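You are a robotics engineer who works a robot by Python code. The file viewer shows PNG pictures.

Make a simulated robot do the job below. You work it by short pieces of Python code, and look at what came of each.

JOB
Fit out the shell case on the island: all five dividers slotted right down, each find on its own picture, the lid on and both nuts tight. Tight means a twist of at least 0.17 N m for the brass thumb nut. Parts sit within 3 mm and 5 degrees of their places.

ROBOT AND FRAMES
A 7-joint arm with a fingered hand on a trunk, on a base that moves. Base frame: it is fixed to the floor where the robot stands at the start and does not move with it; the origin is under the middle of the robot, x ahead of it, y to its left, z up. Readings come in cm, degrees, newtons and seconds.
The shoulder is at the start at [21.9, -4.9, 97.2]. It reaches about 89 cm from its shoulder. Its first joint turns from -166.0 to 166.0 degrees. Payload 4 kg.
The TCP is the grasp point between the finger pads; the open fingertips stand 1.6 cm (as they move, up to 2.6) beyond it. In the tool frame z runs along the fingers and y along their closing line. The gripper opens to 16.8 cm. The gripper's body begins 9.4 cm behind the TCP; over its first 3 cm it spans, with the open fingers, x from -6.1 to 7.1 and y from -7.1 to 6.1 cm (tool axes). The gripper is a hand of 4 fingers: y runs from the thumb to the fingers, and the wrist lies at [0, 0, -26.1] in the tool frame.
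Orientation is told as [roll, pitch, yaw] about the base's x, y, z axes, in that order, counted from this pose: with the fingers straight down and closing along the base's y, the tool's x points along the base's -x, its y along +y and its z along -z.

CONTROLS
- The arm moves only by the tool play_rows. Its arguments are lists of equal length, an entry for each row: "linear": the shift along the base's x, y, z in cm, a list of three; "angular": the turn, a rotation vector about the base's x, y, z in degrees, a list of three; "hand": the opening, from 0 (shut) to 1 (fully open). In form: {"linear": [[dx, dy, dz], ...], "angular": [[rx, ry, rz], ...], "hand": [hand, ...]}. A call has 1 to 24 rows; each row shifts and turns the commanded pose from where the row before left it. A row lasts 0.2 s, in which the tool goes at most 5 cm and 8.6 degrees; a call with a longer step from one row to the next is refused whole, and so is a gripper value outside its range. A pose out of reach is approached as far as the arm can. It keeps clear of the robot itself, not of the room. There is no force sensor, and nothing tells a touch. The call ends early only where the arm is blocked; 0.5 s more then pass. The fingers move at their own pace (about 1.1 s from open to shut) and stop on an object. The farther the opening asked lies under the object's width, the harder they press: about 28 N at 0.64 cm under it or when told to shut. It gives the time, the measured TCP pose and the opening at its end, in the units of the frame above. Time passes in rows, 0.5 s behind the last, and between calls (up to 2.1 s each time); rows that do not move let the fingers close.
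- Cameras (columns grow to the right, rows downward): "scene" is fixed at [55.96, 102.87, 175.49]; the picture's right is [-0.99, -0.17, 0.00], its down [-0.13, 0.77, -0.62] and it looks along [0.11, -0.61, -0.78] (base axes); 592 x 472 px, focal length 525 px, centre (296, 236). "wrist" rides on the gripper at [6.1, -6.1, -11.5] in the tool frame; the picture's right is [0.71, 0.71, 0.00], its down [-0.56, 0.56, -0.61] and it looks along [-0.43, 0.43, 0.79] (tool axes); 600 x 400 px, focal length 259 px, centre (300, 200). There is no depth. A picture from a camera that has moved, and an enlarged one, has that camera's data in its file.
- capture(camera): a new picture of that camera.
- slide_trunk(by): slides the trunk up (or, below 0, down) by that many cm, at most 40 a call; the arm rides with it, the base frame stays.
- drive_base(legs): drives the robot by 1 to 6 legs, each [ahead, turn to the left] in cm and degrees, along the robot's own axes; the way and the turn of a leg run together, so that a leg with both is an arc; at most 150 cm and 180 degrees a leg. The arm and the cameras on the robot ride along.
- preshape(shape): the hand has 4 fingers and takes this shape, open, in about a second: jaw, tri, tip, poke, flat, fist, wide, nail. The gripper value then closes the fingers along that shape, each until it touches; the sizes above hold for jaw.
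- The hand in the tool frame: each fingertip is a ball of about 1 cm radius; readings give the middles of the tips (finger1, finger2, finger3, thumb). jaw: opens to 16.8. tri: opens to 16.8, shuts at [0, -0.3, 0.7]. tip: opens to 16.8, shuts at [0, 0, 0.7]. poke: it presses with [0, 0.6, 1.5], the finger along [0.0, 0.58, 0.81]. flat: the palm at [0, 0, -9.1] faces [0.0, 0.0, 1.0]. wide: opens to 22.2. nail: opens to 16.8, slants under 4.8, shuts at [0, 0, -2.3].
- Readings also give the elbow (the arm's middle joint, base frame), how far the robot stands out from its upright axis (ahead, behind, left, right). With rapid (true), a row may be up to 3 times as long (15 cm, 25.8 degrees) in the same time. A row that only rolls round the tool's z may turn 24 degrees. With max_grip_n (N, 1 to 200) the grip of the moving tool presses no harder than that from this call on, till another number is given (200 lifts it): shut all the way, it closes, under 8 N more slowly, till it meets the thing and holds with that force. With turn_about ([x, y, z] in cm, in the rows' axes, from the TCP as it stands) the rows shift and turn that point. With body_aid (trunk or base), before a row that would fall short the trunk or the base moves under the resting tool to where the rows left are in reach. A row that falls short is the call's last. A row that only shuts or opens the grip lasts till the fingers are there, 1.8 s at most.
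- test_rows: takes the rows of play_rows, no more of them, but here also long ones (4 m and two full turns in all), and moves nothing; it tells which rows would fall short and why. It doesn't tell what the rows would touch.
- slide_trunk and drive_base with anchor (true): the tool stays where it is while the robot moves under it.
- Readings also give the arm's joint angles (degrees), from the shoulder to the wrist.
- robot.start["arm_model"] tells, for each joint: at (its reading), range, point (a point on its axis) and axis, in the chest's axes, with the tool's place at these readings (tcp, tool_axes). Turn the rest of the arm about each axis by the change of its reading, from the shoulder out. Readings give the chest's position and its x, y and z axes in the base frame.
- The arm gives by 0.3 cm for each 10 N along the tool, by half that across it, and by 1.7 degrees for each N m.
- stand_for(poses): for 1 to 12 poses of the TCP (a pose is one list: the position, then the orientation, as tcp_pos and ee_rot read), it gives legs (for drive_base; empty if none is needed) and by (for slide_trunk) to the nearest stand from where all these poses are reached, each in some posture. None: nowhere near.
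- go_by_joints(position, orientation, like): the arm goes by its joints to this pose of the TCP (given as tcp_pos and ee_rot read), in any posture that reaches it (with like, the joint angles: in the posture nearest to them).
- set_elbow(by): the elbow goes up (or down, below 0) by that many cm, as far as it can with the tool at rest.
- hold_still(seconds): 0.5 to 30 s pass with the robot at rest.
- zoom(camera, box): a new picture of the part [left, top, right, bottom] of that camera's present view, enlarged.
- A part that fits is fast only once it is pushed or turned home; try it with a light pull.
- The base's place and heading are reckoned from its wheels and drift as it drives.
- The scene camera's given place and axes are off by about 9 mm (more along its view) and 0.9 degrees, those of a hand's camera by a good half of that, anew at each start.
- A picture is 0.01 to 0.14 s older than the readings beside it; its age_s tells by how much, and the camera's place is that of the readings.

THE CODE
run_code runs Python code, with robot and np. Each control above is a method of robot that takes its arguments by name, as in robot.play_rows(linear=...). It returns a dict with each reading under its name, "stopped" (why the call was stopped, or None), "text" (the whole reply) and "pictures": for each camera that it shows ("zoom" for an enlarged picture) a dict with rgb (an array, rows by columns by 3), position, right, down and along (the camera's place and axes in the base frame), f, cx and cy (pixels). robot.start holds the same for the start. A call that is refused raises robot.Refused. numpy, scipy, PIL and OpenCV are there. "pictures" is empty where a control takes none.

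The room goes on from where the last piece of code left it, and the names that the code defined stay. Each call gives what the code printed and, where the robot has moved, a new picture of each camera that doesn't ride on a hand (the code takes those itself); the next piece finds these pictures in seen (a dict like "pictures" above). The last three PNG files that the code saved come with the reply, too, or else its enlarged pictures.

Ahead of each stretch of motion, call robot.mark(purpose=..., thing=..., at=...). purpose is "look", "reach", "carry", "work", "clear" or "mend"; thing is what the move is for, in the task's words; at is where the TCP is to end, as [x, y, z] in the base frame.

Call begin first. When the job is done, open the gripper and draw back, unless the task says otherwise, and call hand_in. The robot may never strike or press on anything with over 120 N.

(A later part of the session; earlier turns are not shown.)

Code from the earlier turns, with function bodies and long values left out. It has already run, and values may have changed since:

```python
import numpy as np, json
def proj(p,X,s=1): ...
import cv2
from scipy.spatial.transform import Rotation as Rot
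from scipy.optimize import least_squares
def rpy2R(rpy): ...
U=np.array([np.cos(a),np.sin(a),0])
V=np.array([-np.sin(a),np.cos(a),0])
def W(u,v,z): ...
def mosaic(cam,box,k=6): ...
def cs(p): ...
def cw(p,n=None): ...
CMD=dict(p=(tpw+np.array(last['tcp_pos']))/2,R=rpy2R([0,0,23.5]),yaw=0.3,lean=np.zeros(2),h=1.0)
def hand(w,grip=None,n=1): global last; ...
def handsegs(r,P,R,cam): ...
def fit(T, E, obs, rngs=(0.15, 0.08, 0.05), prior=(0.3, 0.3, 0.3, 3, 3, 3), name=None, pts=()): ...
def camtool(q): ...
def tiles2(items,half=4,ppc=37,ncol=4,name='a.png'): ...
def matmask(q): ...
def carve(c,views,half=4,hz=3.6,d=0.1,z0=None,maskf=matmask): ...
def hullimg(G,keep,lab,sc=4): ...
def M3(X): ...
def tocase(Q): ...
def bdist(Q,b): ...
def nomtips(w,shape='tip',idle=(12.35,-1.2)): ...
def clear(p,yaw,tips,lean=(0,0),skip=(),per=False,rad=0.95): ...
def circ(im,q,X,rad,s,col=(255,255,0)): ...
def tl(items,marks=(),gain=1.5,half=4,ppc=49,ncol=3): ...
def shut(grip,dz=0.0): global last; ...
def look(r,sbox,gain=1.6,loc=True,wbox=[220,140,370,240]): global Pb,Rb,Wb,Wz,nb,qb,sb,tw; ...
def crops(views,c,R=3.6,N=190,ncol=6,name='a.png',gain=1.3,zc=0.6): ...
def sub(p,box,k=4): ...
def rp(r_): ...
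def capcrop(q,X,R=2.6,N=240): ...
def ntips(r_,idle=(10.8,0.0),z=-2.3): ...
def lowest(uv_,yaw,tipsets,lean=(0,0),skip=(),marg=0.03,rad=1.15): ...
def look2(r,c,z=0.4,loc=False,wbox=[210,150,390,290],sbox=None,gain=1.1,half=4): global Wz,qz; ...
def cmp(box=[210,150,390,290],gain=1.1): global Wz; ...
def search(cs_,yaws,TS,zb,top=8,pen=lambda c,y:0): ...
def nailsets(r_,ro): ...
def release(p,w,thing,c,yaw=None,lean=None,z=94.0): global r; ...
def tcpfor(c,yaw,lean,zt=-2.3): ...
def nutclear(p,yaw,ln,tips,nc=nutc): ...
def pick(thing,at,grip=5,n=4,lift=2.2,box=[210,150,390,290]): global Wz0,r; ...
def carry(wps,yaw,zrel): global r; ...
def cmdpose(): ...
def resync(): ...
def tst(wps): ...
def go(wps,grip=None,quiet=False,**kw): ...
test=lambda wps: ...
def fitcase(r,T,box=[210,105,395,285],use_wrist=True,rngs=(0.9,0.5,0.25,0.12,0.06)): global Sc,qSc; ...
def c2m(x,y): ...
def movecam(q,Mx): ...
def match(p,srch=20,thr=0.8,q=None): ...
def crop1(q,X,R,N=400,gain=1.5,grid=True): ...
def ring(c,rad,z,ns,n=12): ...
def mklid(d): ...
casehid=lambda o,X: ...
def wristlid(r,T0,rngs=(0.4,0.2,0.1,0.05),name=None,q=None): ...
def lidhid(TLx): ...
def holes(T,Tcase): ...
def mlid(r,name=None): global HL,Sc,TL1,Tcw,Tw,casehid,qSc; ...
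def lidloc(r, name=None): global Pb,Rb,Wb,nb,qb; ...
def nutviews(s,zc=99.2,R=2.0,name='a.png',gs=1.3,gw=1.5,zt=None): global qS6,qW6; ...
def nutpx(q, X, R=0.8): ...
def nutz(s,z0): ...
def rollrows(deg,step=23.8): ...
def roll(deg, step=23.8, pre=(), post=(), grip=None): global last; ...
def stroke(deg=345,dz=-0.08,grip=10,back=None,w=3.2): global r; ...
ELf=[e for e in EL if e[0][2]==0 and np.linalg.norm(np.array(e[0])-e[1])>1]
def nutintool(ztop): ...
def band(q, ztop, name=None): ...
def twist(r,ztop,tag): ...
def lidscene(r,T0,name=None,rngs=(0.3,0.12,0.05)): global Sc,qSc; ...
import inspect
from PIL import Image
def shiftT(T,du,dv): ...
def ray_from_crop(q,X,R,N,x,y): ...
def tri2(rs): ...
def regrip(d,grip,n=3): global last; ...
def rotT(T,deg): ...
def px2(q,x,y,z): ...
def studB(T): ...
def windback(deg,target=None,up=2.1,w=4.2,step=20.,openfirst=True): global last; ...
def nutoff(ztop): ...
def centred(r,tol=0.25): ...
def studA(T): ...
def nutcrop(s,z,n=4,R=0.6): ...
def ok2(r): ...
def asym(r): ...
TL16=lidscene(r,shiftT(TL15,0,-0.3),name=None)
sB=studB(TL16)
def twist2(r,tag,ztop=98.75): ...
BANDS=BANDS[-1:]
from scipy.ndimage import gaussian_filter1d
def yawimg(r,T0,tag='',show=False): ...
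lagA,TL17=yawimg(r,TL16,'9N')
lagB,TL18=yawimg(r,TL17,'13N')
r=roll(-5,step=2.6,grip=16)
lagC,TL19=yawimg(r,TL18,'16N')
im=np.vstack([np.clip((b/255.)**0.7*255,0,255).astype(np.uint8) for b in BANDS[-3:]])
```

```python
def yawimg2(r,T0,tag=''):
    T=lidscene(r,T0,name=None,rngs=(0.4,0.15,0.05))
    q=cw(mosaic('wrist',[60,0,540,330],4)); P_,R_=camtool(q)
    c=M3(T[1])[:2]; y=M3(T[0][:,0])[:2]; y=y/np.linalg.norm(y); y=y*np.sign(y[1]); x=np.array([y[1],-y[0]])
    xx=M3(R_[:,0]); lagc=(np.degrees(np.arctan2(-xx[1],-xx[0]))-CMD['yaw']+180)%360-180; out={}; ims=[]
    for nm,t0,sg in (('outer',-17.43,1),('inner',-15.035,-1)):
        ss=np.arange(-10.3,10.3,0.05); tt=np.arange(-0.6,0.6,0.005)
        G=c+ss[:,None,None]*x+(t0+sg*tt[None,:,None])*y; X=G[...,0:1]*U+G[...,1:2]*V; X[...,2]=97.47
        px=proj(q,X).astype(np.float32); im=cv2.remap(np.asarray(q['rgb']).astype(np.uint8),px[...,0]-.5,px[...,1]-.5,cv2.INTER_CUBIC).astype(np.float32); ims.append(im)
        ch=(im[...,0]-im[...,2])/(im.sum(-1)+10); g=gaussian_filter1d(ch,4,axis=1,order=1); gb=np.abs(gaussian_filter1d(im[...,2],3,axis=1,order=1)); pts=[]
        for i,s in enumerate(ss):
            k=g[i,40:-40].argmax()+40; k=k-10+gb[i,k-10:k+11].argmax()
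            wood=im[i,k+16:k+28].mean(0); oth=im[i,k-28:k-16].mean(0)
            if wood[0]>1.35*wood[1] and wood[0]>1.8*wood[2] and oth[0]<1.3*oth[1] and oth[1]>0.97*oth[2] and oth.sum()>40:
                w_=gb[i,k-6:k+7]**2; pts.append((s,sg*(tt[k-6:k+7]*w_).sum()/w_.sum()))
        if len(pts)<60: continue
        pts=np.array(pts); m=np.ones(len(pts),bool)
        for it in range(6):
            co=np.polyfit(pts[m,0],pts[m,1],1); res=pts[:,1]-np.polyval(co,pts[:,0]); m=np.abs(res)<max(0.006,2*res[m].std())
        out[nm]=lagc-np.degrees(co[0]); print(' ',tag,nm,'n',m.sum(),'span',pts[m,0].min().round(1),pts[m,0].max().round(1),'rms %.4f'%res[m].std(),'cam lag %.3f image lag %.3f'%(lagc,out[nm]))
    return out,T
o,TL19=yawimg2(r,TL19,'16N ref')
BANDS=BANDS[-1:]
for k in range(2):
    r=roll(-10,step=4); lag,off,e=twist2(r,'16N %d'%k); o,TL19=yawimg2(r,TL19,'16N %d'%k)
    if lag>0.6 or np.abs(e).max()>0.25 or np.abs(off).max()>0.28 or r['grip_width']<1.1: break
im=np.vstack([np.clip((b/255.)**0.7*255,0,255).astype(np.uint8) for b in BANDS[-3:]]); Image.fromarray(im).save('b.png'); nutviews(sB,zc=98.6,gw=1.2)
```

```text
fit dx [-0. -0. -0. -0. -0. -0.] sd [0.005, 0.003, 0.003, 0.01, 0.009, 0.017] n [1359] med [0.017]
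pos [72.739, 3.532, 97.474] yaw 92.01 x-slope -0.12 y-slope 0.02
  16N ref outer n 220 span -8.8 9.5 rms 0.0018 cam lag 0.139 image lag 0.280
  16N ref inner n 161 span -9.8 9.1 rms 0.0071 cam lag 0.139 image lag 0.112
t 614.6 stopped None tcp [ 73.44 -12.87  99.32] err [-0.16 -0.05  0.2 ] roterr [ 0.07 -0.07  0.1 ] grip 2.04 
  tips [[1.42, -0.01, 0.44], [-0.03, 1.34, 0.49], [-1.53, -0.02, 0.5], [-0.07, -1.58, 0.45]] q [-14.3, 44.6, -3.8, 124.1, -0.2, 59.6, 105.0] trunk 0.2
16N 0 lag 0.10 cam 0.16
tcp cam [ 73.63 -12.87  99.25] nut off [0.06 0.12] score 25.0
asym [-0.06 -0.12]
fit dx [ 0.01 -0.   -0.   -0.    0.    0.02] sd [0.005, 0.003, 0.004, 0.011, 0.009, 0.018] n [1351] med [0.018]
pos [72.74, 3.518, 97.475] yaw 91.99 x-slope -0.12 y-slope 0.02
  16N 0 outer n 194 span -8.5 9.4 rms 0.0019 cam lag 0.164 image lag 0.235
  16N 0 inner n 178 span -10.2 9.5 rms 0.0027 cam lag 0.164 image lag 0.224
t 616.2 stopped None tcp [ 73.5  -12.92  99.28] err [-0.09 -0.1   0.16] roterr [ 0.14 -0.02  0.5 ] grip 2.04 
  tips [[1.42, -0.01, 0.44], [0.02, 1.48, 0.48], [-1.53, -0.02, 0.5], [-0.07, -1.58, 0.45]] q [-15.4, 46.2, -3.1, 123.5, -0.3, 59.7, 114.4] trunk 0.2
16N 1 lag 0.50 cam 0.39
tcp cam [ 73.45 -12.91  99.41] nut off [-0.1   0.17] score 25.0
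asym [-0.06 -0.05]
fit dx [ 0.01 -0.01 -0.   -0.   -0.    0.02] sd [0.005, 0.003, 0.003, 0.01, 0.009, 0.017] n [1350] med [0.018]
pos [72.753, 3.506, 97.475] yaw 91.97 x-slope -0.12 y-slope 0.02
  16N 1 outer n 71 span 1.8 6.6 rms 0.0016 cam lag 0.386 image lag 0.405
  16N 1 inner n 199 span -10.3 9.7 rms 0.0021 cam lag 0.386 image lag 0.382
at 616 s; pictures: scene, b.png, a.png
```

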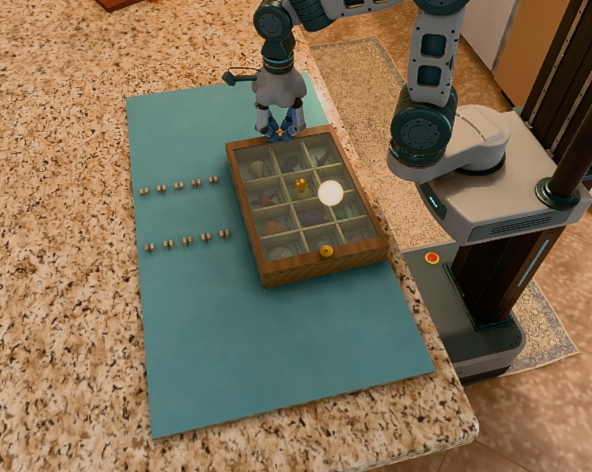

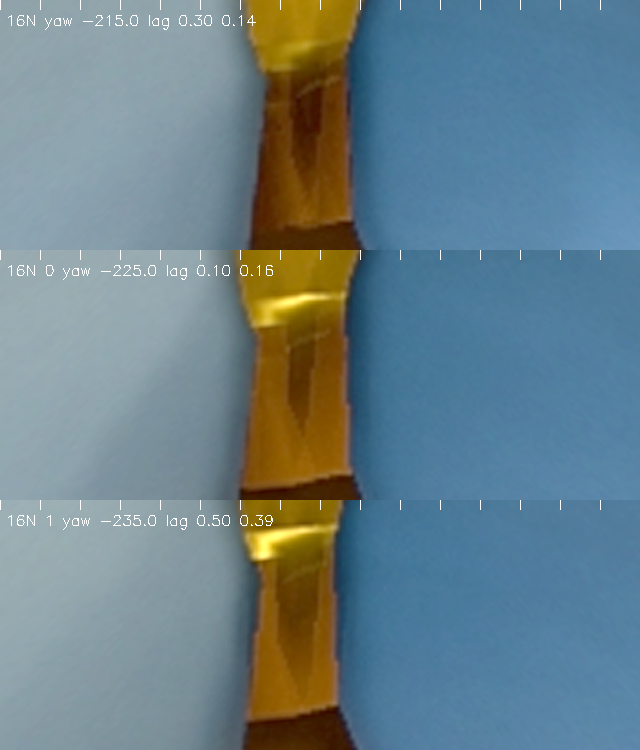

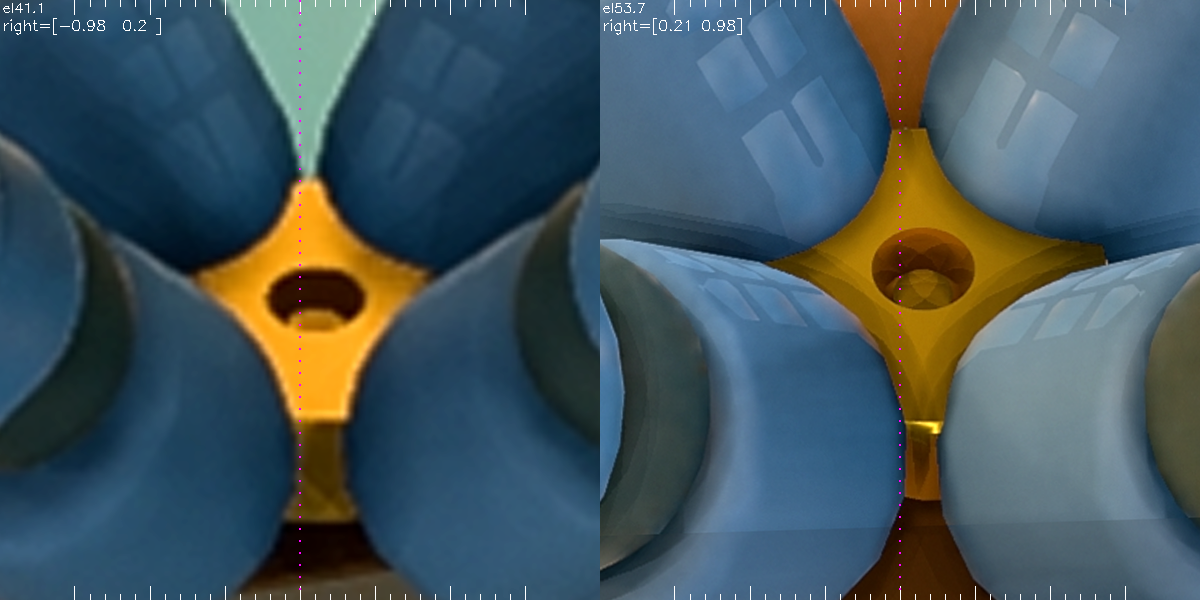

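```python
BANDS=BANDS[-1:]
for k in range(2):
    r=roll(-10,step=4); lag,off,e=twist2(r,'16N %d'%(k+2)); o,TL19=yawimg2(r,TL19,'16N %d'%(k+2))
    if o.get('inner',lag)>0.7 or np.abs(e).max()>0.25 or np.abs(off).max()>0.3 or r['grip_width']<1.1: break
im=np.vstack([np.clip((b/255.)**0.7*255,0,255).astype(np.uint8) for b in BANDS[-3:]]); Image.fromarray(im).save('b.png'); nutviews(sB,zc=98.6,gw=1.2)
```

```text
t 617.5 stopped None tcp [ 73.47 -13.06  99.94] err [-0.13 -0.24  0.82] roterr [0.05 0.13 0.4 ] grip 2.04 
  tips [[1.12, -0.03, 0.27], [0.04, 1.13, 0.29], [-1.38, 0.07, 0.33], [-0.07, -1.51, 0.37]] q [-16.4, 47.5, -2.9, 121.9, 0.0, 61.2, 124.0] trunk 0.2
16N 2 lag 0.40 cam 0.24
tcp cam [ 73.34 -12.94  99.96] nut off [-0.42  0.45] score 13.6
asym [-0.13 -0.19]
fit dx [-0.01 -0.02 -0.    0.   -0.01 -0.04] sd [0.005, 0.003, 0.003, 0.01, 0.012, 0.017] n [1386] med [0.018]
pos [72.777, 3.516, 97.475] yaw 92.01 x-slope -0.13 y-slope 0.02
  16N 2 inner n 173 span -7.8 10.3 rms 0.0018 cam lag 0.239 image lag 0.307
at 617 s; pictures: scene, b.png, a.png
```

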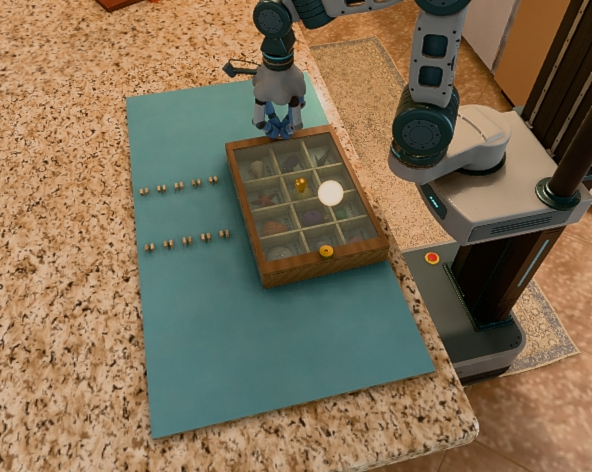

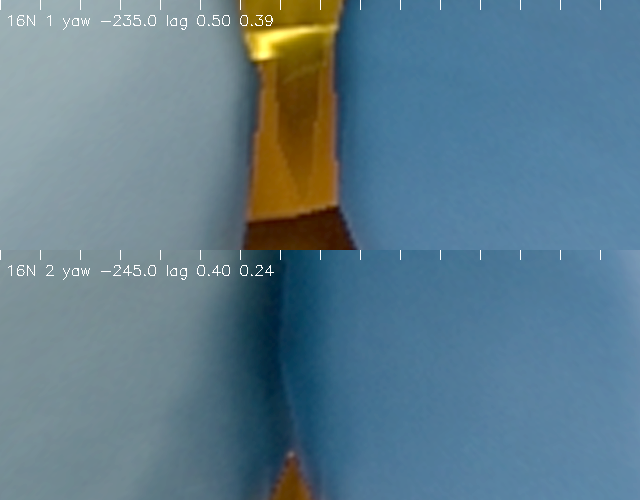

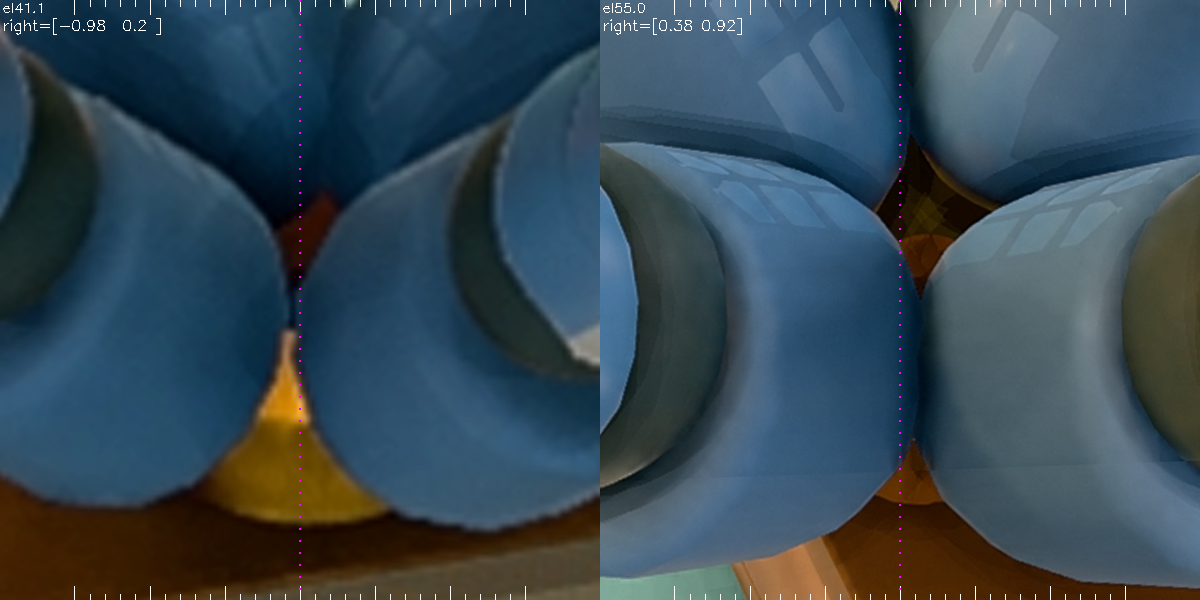

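```python
def nutside(tag):
    X=W(sB[0],sB[1]+0.15,98.3); p=proj(cs(robot.capture(camera='scene')['pictures']['scene']),X); acc=0
    for i in range(4):
        zz=dict(robot.zoom(camera='scene',box=[int(p[0])-45+i,int(p[1])-36+i%2,int(p[0])+45+i,int(p[1])+36+i%2])['pictures']['zoom']); acc=acc+crop1(cs(zz),X,1.8,N=450,gain=1.0,grid=False).astype(np.float32)
    im=(np.clip(acc/4/255*1.8,0,1)**0.7*255).astype(np.uint8); cv2.putText(im,tag,(5,30),0,0.6,(255,255,255),1); return im
NS=[nutside('before')]
r=roll(-10,step=4,pre=[(-0.2,0),(-0.15,0)]); o,TL19=yawimg2(r,TL19,'top 0'); NS.append(nutside('after'))
Image.fromarray(np.hstack(NS)).save('a.png')
```

```text
t 619.1 stopped None tcp [ 73.36 -13.03 100.02] err [-0.24 -0.22  1.25] roterr [ 0.12 -0.07  0.9 ] grip 2.05 
  tips [[1.12, -0.03, 0.27], [0.04, 1.13, 0.29], [-1.38, 0.07, 0.33], [-0.07, -1.51, 0.37]] q [-17.4, 49.0, -2.5, 121.5, -0.2, 61.1, 133.1] trunk 0.2
fit dx [ 0.   -0.01 -0.   -0.   -0.   -0.  ] sd [0.005, 0.003, 0.003, 0.01, 0.01, 0.018] n [1385] med [0.019]
pos [72.788, 3.514, 97.475] yaw 92.01 x-slope -0.13 y-slope 0.02
  top 0 inner n 145 span 2.9 10.3 rms 0.0014 cam lag 0.708 image lag 0.895
at 619 s; pictures: scene, a.png
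```

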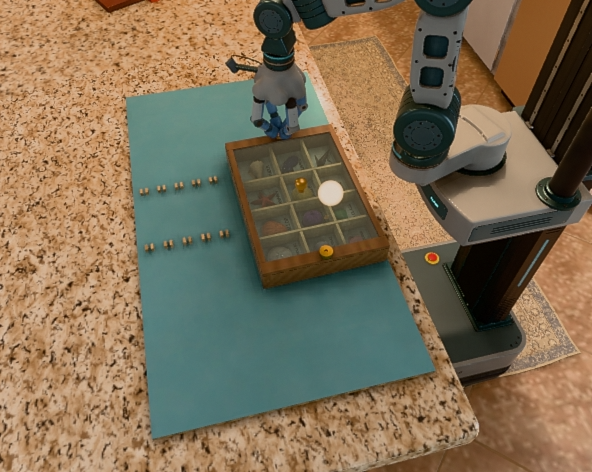

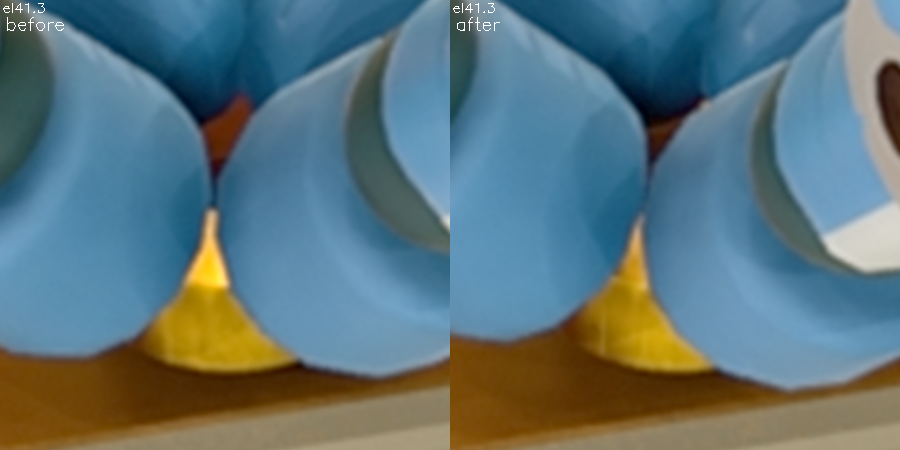

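```python
robot.mark(purpose='clear',thing='second brass thumb nut',at=W(73.6,-12.82,102.3).tolist())
r=go([dict(d=(0,0,1.5),v=0.8),dict(d=(0,0,2.0),w=3.6,v=1.2)])
o,TL20=yawimg2(r,TL19,'free'); sB=studB(TL20)
def studdepth(s,z=98.75,R=0.6):
    X=W(s[0],s[1],z); q0=cw(robot.capture(camera='wrist')['pictures']['wrist']); p=proj(q0,X); acc=0
    for i in range(4):
        zz=dict(robot.zoom(camera='wrist',box=[int(p[0])-45+i,int(p[1])-30+i%2,int(p[0])+45+i,int(p[1])+30+i%2])['pictures']['zoom']); acc=acc+crop1(cw(zz),X,R,N=600,gain=1.0,grid=False).astype(np.float32)
    im=acc/4; im=(np.clip(im/np.percentile(im,99),0,1)**0.7*255).astype(np.uint8)
    for a in range(0,600,25): im[a,:12 if a%50 else 24]=255
    return im
imB=studdepth(sB); imS=np.hstack([nutcrop(studA(TL20),98.7),nutcrop(sB,98.73)])
Image.fromarray(np.hstack([imB,imS])).save('a.png')
```

```text
t 621.1 stopped None tcp [ 73.6  -12.82 102.44] err [ 0.01 -0.    0.17] roterr [-0.24  0.14 -0.1 ] grip 3.56 
  tips [[2.67, 0.02, 0.61], [0.0, 2.72, 0.7], [-2.76, 0.07, 0.67], [-0.03, -2.71, 0.74]] q [-17.5, 48.5, -4.6, 118.4, 0.5, 66.3, 133.8] trunk 0.2
fit dx [ 0.04 -0.04 -0.   -0.    0.   -0.15] sd [0.006, 0.003, 0.004, 0.01, 0.009, 0.017] n [1417] med [0.017]
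pos [72.825, 3.48, 97.477] yaw 92.16 x-slope -0.13 y-slope 0.02
  free inner n 208 span -4.6 10.3 rms 0.0016 cam lag 0.046 image lag 0.037
at 621 s; pictures: scene, a.png
```

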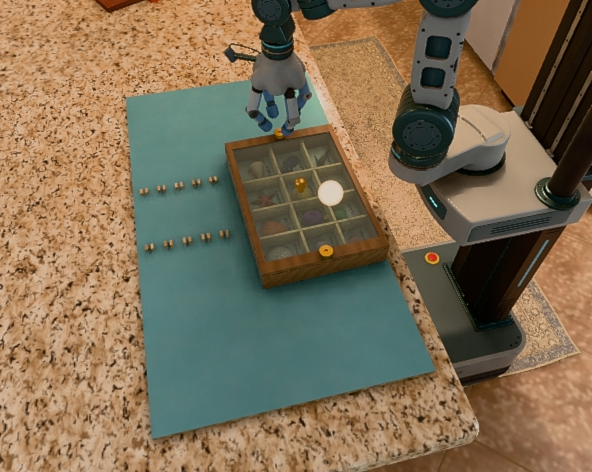

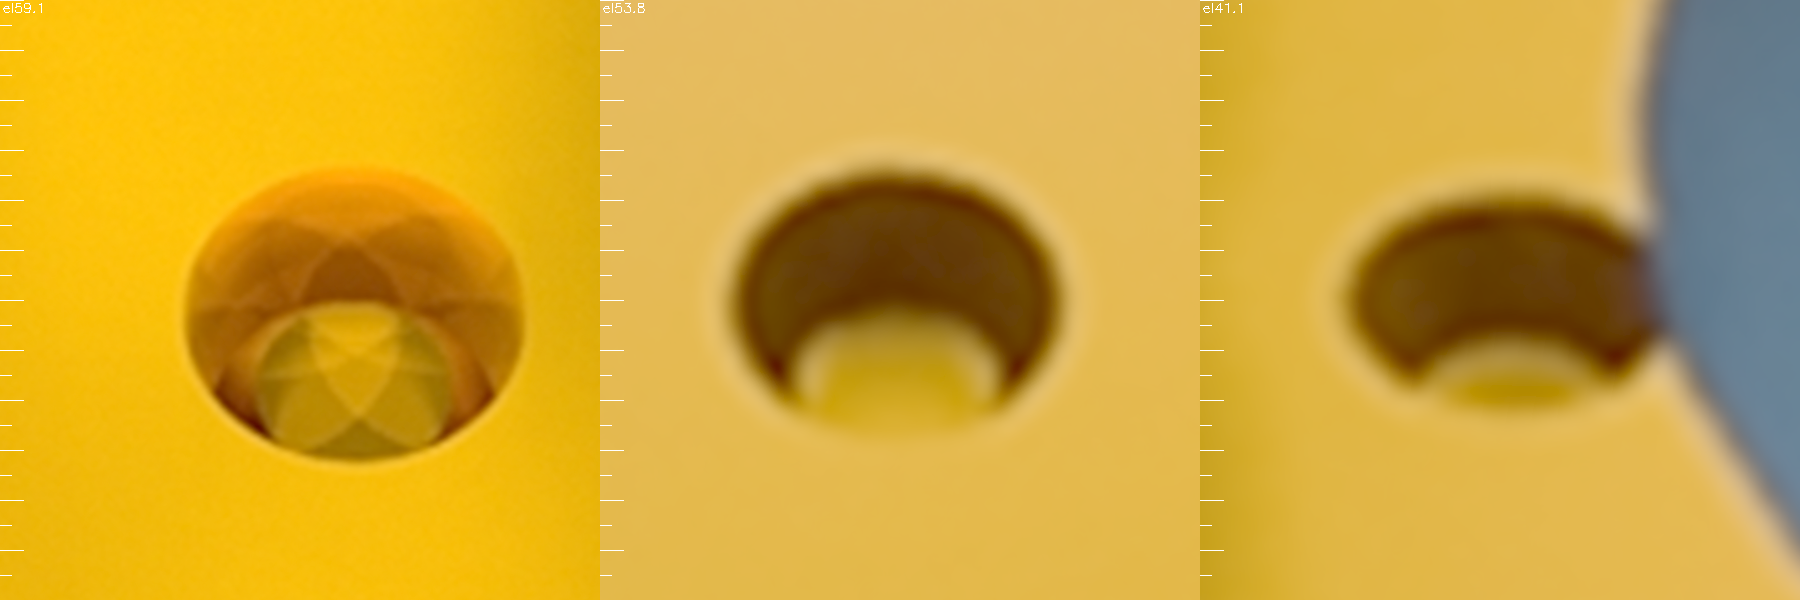

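```python
sA=studA(TL20); print(sA)
robot.mark(purpose='reach',thing='first brass thumb nut (prove it tight)',at=W(sA[0]+0.1,sA[1]+0.05,102.3).tolist())
r=go([dict(p=(73.4,-8,104.0),yaw=-235),dict(p=(72.6,10,104.2),yaw=-160),dict(p=(sA[0]+0.1,sA[1]+0.05,102.27),yaw=-115,w=3.0)])
imA=studdepth(sA); off,im,c=nutoff(98.76)
Image.fromarray(np.hstack([imA,imB,cv2.resize(im,(600,600))])).save('a.png')
```

```text
[72.21 19.8 ]
t 625.3 stopped None tcp [ 71.95  19.86 102.3 ] err [-0.36  0.01  0.03] roterr [0.  0.  0.3] grip 3.01 
  tips [[2.36, -0.04, 0.58], [-0.04, 2.4, 0.67], [-2.42, 0.05, 0.55], [-0.01, -2.52, 0.67]] q [-36.3, 10.3, -4.9, 118.9, 0.0, 65.9, 51.0] trunk 0.2
tcp cam [ 72.1   19.86 102.29] nut off [ 0.21 -0.07] score 24.4
at 625 s; pictures: scene, a.png
```

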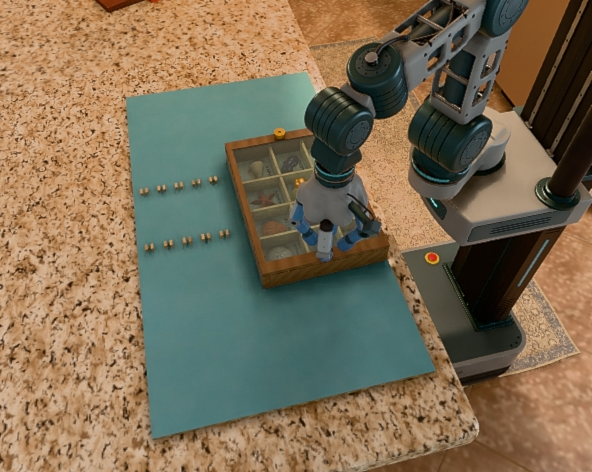

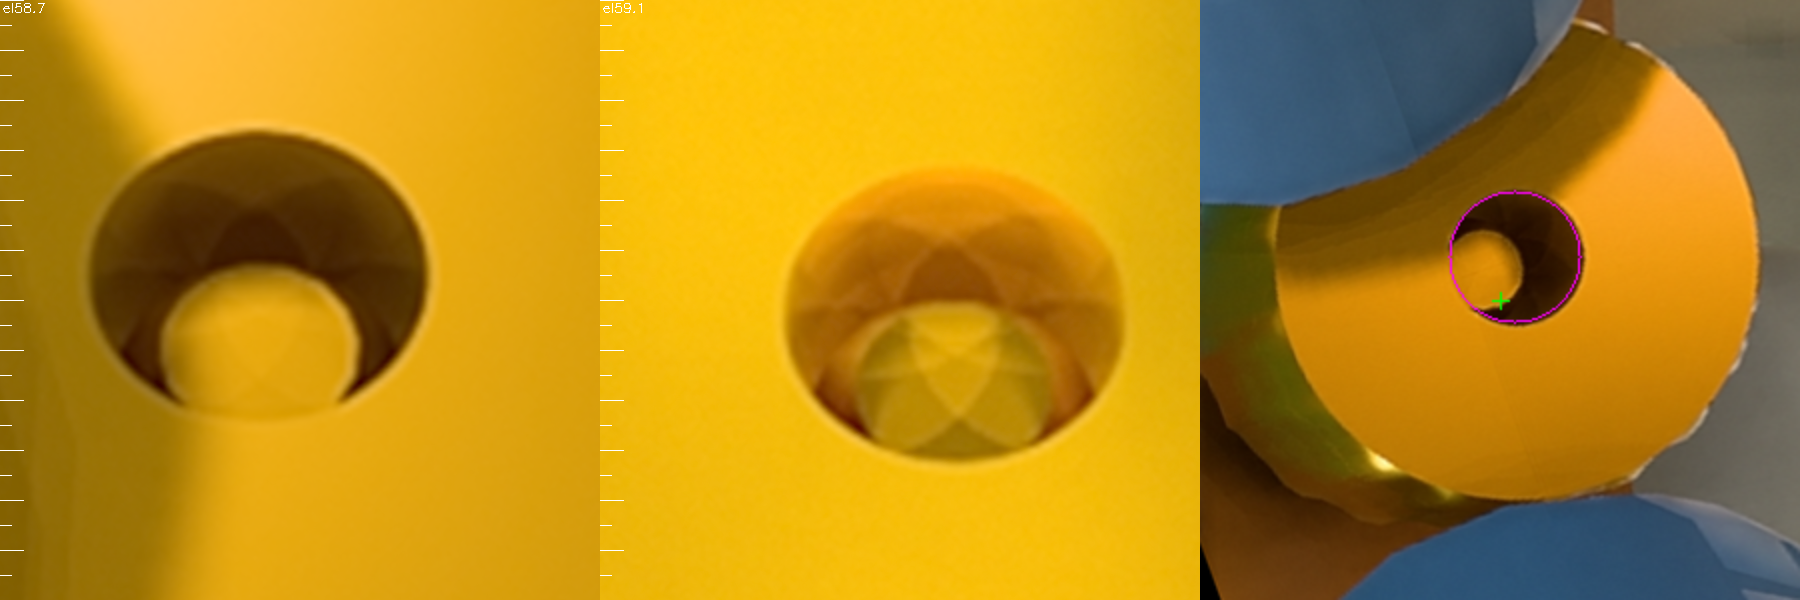

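```python
robot.mark(purpose='work',thing='first brass thumb nut (check twist)',at=W(72.49,19.8,99.1).tolist())
r=go([dict(d=(0.18,-0.05,-0.6),w=0.3,t=3),dict(d=(0,0,-0.5),t=2),dict(d=(0,0,-1.7),v=0.5)],grip=16)
q=cw(robot.capture(camera='wrist')['pictures']['wrist']); print(M3(camtool(q)[0]),M3(CMD['p']))
nutviews(sA,zc=98.9,gw=1.2,R=2.5)
```

```text
t 627.7 stopped None tcp [ 72.41  19.76 100.72] err [-0.08 -0.04  1.25] roterr [ 0.47 -0.66  0.3 ] grip 0.01 
  tips [[1.0, 0.03, 0.7], [0.04, 0.98, 0.67], [-1.0, 0.03, 0.73], [-0.13, -0.91, 0.74]] q [-36.0, 10.4, -3.4, 120.9, -0.4, 61.8, 51.0] trunk 0.2
[ 72.34  19.77 100.72] [72.49 19.8  99.47]
at 628 s; pictures: scene, a.png
```

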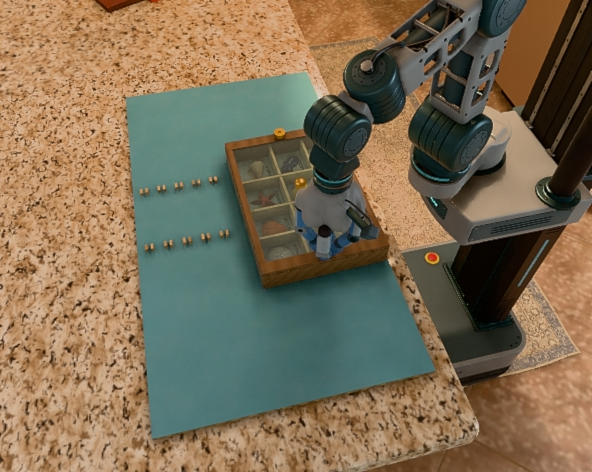

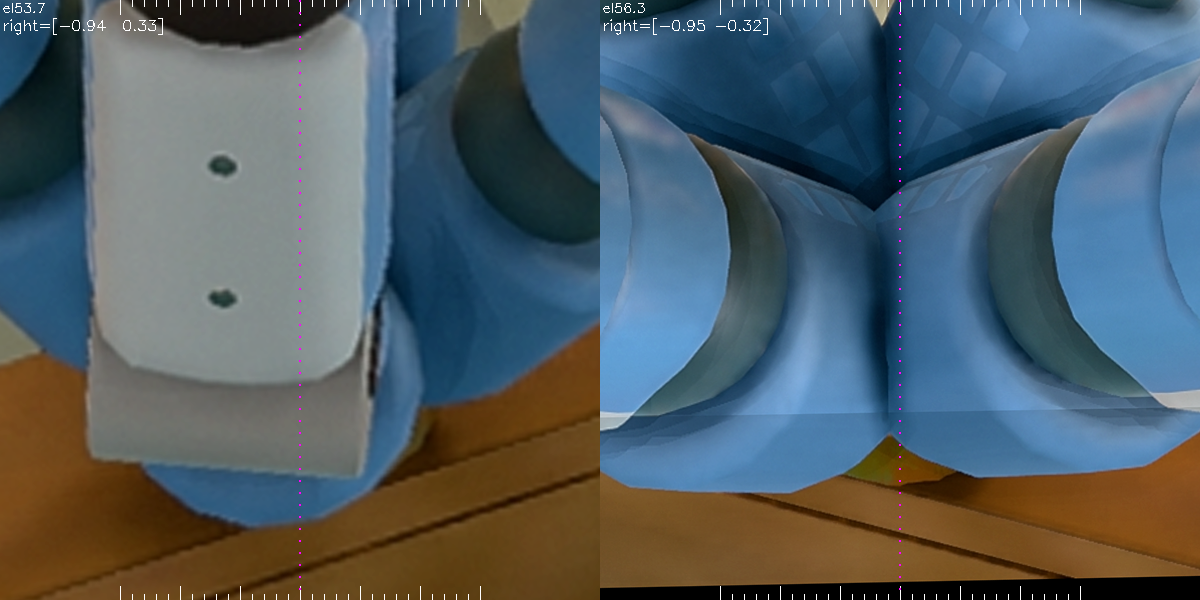

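```python
def lagread(r):
    q=cw(robot.capture(camera='wrist')['pictures']['wrist']); P_,R_=camtool(q); x=M3(R_[:,0])
    lagc=(np.degrees(np.arctan2(-x[1],-x[0]))-CMD['yaw']+180)%360-180; lag=np.degrees(Rot.from_matrix(rpy2R(r['ee_rot'])@CMD['R'].T).as_rotvec())[2]
    print('lag %.2f cam %.2f'%(lag,lagc)); return (lag+lagc)/2
l0=lagread(r); WA0=cw(mosaic('wrist',[0,0,600,400],2))
r=roll(-14,step=4); l1=lagread(r); WA1=cw(mosaic('wrist',[0,0,600,400],2))
TL21=lidscene(r,TL20,name=None)
Image.fromarray(WA1['rgb']).save('w.png')
```

```text
lag 0.30 cam 0.34
t 629.2 stopped None tcp [ 72.46  19.72 100.84] err [-0.03 -0.08  1.37] roterr [ 0.42 -0.59  0.5 ] grip 0.01 
  tips [[1.0, 0.03, 0.7], [0.04, 0.98, 0.67], [-1.0, 0.03, 0.73], [-0.13, -0.91, 0.74]] q [-38.0, 13.5, -3.1, 120.4, -0.3, 62.0, 63.6] trunk 0.2
lag 0.50 cam 0.34
fit dx [-0.   -0.02 -0.    0.    0.   -0.03] sd [0.006, 0.005, 0.003, 0.012, 0.009, 0.024] n [917] med [0.029]
pos [72.847, 3.486, 97.477] yaw 92.19 x-slope -0.13 y-slope 0.02
at 629 s; pictures: scene, w.png
```

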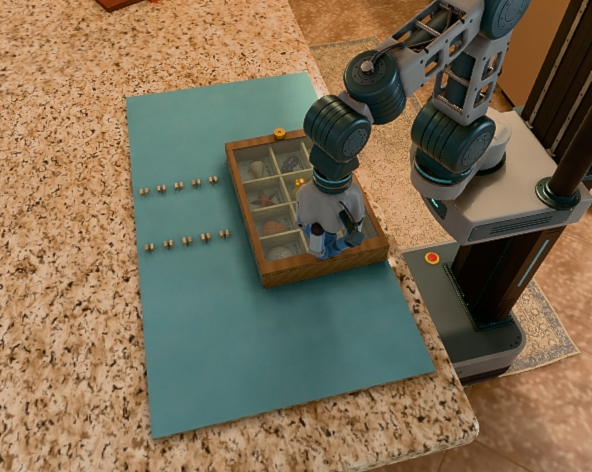

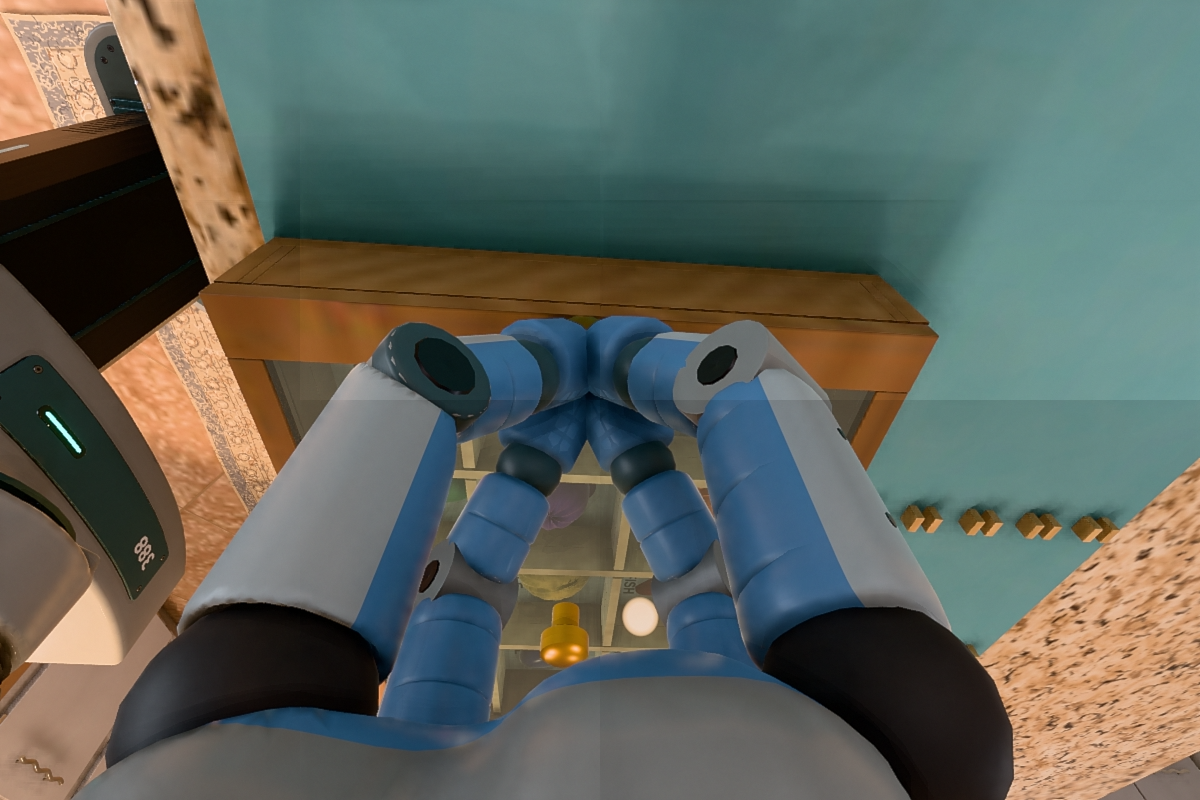

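```python
qW_before=qW6
qW_after=cw(mosaic('wrist',[245,125,345,215],6))
def bandw(q,cen,a0,a1,ztop=98.76):
    th=np.radians(np.arange(a0,a1,0.1)); zz=np.arange(-0.1,1.15,0.004); TH,ZZ=np.meshgrid(th,zz)
    X=(cen[0]+1.21*np.cos(TH))[...,None]*U+(cen[1]+1.21*np.sin(TH))[...,None]*V; X[...,2]=ztop-ZZ
    px=proj(q,X).astype(np.float32); im=cv2.remap(np.asarray(q['rgb']).astype(np.uint8),px[...,0]-.5,px[...,1]-.5,cv2.INTER_CUBIC)
    im=(np.clip(im/255.*1.8,0,1)**0.7*255).astype(np.uint8)
    for a in range(0,im.shape[1],50): im[-12:,a]=255
    return im
cA=np.array([72.31,19.79])
Image.fromarray(np.vstack([bandw(qW_before,cA,55,150),bandw(qW_after,cA,55,150)])).save('a.png')
```

```text
at 629 s; pictures: a.png
```

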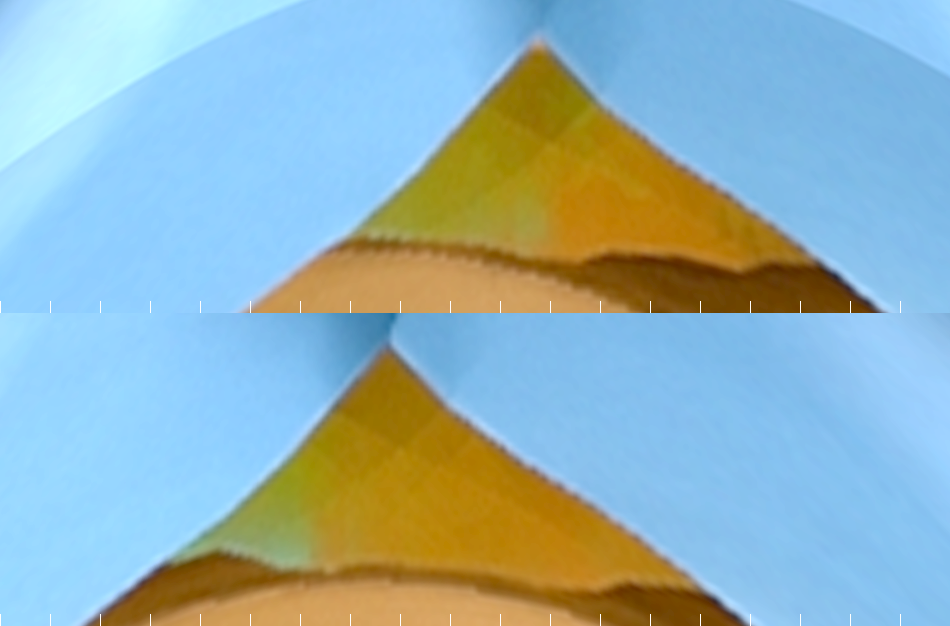

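```python
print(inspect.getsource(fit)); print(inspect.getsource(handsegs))
def lagfit(r,T,q=None,name=None):
    if q is None: q=cw(mosaic('wrist',[0,0,600,400],3))
    P_,R_=camtool(q); x=M3(R_[:,0]); lagc=(np.degrees(np.arctan2(-x[1],-x[0]))-CMD['yaw']+180)%360-180
    T2,_=fit(T,ELf,[(q,handsegs(r,P_,R_,'wrist'),None)],rngs=(0.3,0.12,0.05),prior=(1,1,.3,.3,.3,2),name=name)
    dy=np.degrees(Rot.from_matrix(T2[0]@T[0].T).as_rotvec()); print('cam lag %.3f lid turn seen %s image lag %.3f'%(lagc,dy,lagc-dy[2])); return lagc-dy[2]
lf1=lagfit(r,TL21,name='f')
```

```text
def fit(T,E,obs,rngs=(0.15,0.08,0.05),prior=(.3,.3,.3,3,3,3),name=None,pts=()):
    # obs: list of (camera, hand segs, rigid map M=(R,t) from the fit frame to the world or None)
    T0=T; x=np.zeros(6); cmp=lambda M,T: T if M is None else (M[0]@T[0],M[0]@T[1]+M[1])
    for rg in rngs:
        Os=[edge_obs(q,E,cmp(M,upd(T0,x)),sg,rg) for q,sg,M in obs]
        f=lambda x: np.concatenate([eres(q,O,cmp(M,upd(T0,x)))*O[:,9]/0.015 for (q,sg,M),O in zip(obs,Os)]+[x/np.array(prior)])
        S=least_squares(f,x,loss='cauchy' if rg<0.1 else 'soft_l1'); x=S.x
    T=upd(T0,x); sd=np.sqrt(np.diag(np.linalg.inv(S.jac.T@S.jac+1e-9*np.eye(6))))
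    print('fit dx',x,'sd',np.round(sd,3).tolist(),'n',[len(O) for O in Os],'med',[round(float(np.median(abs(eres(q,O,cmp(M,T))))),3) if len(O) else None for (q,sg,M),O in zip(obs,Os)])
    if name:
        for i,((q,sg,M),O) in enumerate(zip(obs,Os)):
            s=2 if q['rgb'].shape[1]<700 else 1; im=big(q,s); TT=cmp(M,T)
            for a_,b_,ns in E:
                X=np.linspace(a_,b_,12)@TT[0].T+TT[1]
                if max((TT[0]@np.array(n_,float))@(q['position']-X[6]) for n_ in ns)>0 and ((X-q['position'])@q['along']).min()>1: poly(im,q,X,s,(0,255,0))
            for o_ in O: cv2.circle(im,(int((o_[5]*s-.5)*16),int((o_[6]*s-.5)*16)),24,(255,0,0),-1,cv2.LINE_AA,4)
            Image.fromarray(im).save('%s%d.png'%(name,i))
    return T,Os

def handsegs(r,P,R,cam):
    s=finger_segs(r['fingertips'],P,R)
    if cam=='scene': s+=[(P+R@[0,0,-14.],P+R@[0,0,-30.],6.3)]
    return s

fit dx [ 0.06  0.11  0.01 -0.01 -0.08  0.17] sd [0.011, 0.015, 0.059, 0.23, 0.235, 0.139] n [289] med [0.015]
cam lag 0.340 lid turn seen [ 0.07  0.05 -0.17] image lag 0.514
at 629 s; pictures: f0.png
```

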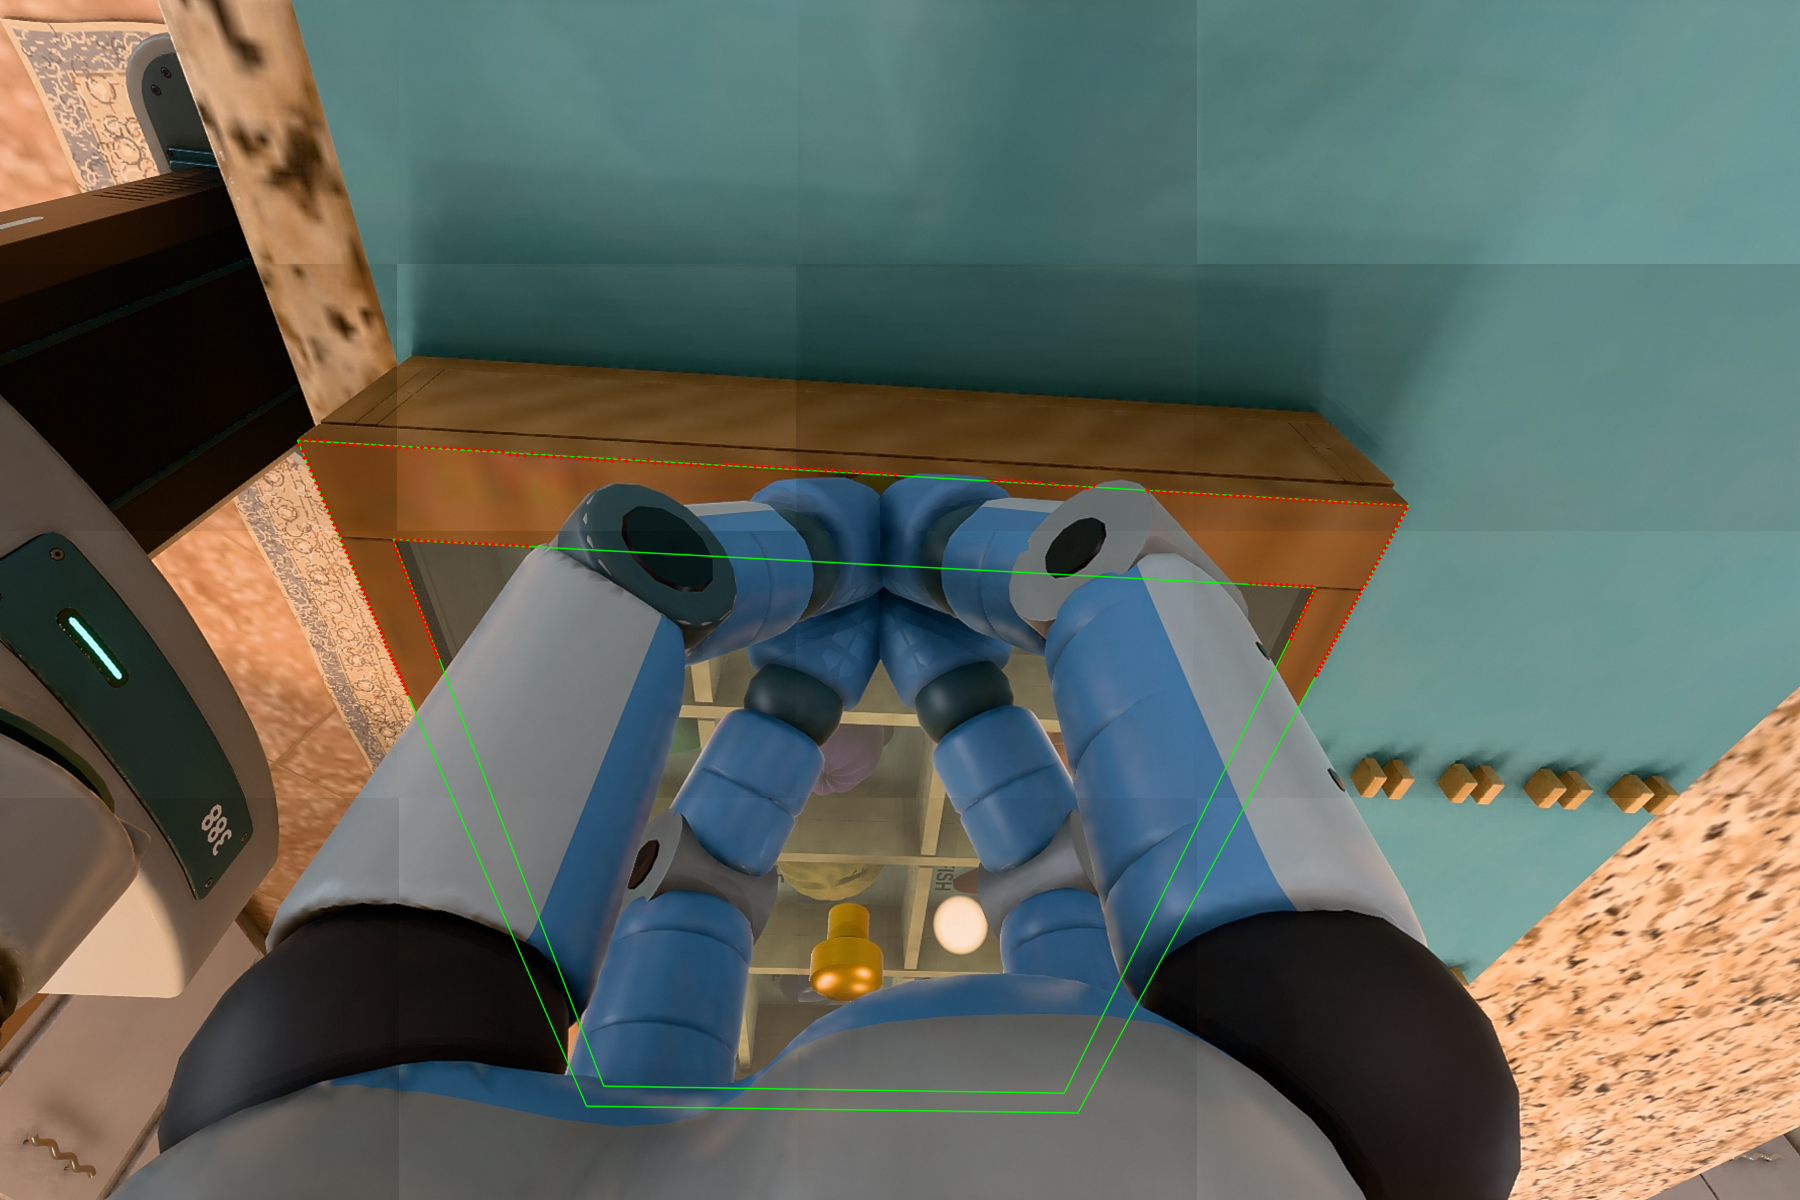

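```python
def relyaw(qa,qb):
    ga=cv2.cvtColor(qa['rgb'],cv2.COLOR_RGB2GRAY); gb=cv2.cvtColor(qb['rgb'],cv2.COLOR_RGB2GRAY)
    hp=lambda g: np.clip(128+60*(g.astype(np.float32)-cv2.GaussianBlur(g.astype(np.float32),(0,0),6))/(8+np.sqrt(cv2.GaussianBlur((g.astype(np.float32)-cv2.GaussianBlur(g.astype(np.float32),(0,0),6))**2,(0,0),12))),0,255).astype(np.uint8)
    ga,gb=hp(ga),hp(gb); pts=cv2.goodFeaturesToTrack(ga,3000,0.02,9)[:,0]; X=[];P0=[]
    for x,y in pts:
        g=px2(qa,x+.5,y+.5,91.81); d=np.array(qa['along'])+(x-qa['cx'])/qa['f']*np.array(qa['right'])+(y-qa['cy'])/qa['f']*np.array(qa['down'])
        if d[2]>-0.12: continue
        if g[0]>56.8 and g[1]<51 and (g[0]<59.3 or g[0]>109 or g[1]>45 or g[1]<-44) and g[0]<170: X.append(W(*g)); P0.append((x,y))
        elif g[0]<55.5:
            f_=px2(qa,x+.5,y+.5,0.3); X.append(W(*f_)); P0.append((x,y))
    X=np.array(X); P0=np.array(P0,np.float32); P1=(proj(qb,X)-.5).astype(np.float32); G=P1.copy()
    P1,st,er=cv2.calcOpticalFlowPyrLK(ga,gb,P0,P1,winSize=(25,25),maxLevel=2,flags=cv2.OPTFLOW_USE_INITIAL_FLOW); m=(st[:,0]==1)&(np.linalg.norm(P1-G,axis=1)<20)&(er[:,0]<22)
    def cam(x):
        q=dict(qb); R_=Rot.from_rotvec(np.radians(x[3:])).as_matrix(); q['position']=np.array(qb['position'])+x[:3]
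        for k in('right','down','along'): q[k]=R_@np.array(qb[k])
        return q
    x=np.zeros(6)
    for fs in (3,1,0.4): x=least_squares(lambda x: np.concatenate([(proj(cam(x),X[m])-.5-P1[m]).ravel(),x[:3]/0.3*0.3]),x,loss='cauchy',f_scale=fs).x
    res=np.linalg.norm(proj(cam(x),X[m])-.5-P1[m],axis=1); Ra=camtool(qa)[1]; Rb=camtool(cam(x))[1]; rv=np.degrees(Rot.from_matrix(Rb@Ra.T).as_rotvec())
    print('n',m.sum(),'inliers',(res<0.8).sum(),'corr',x,'turn a->b',np.round(rv,3).tolist()); return rv[2]
Qa=cw(mosaic('wrist',[0,0,600,400],3))
robot.mark(purpose='reach',thing='first brass thumb nut (side grip for the check twist)',at=W(72.49,19.8,99.4).tolist())
r=go([dict(d=(0,0,1.5),v=0.8),dict(d=(0,0,0.2),w=3.7,t=1.5)]); r=hand(3.7)
Qb=cw(mosaic('wrist',[0,0,600,400],3)); relyaw(Qa,Qb); lagread(r); lf2=lagfit(r,TL21,q=Qb)
off,im2,c=nutoff(98.76); imA2=studdepth(sA)
Image.fromarray(np.hstack([imA2,cv2.resize(im,(600,600)),cv2.resize(im2,(600,600))])).save('a.png')
```

```text
t 630.7 stopped None tcp [ 72.46  19.73 101.49] err [-0.03 -0.07  0.32] roterr [ 0.06  0.08 -0.  ] grip 3.56 
  tips [[2.74, 0.0, 0.71], [0.04, 2.79, 0.66], [-2.8, 0.04, 0.72], [0.05, -2.73, 0.69]] q [-38.0, 13.4, -3.5, 119.2, -0.1, 64.2, 64.0] trunk 0.2
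t 631.0 stopped None tcp [ 72.46  19.72 101.47] err [-0.03 -0.08  0.3 ] roterr [ 0.06  0.08 -0.  ] grip 3.55 
  tips [[2.74, 0.0, 0.71], [0.04, 2.79, 0.66], [-2.8, 0.04, 0.72], [0.05, -2.73, 0.69]] q [-38.0, 13.4, -3.4, 119.2, -0.1, 64.2, 64.0] trunk 0.2
n 854 inliers 685 corr [ 0.01  0.04 -0.01  0.01  0.15 -0.09] turn a->b [-0.562, 0.401, -0.406]
lag -0.00 cam 0.03
fit dx [-0.1   0.32 -0.15 -0.03  0.36  1.06] sd [0.034, 0.054, 0.026, 0.302, 0.075, 0.221] n [48] med [0.016]
cam lag 0.026 lid turn seen [-0.34 -0.13 -1.06] image lag 1.084
tcp cam [ 72.37  19.76 101.51] nut off [-0.12 -0.04] score 25.0
at 631 s; pictures: scene, a.png
```

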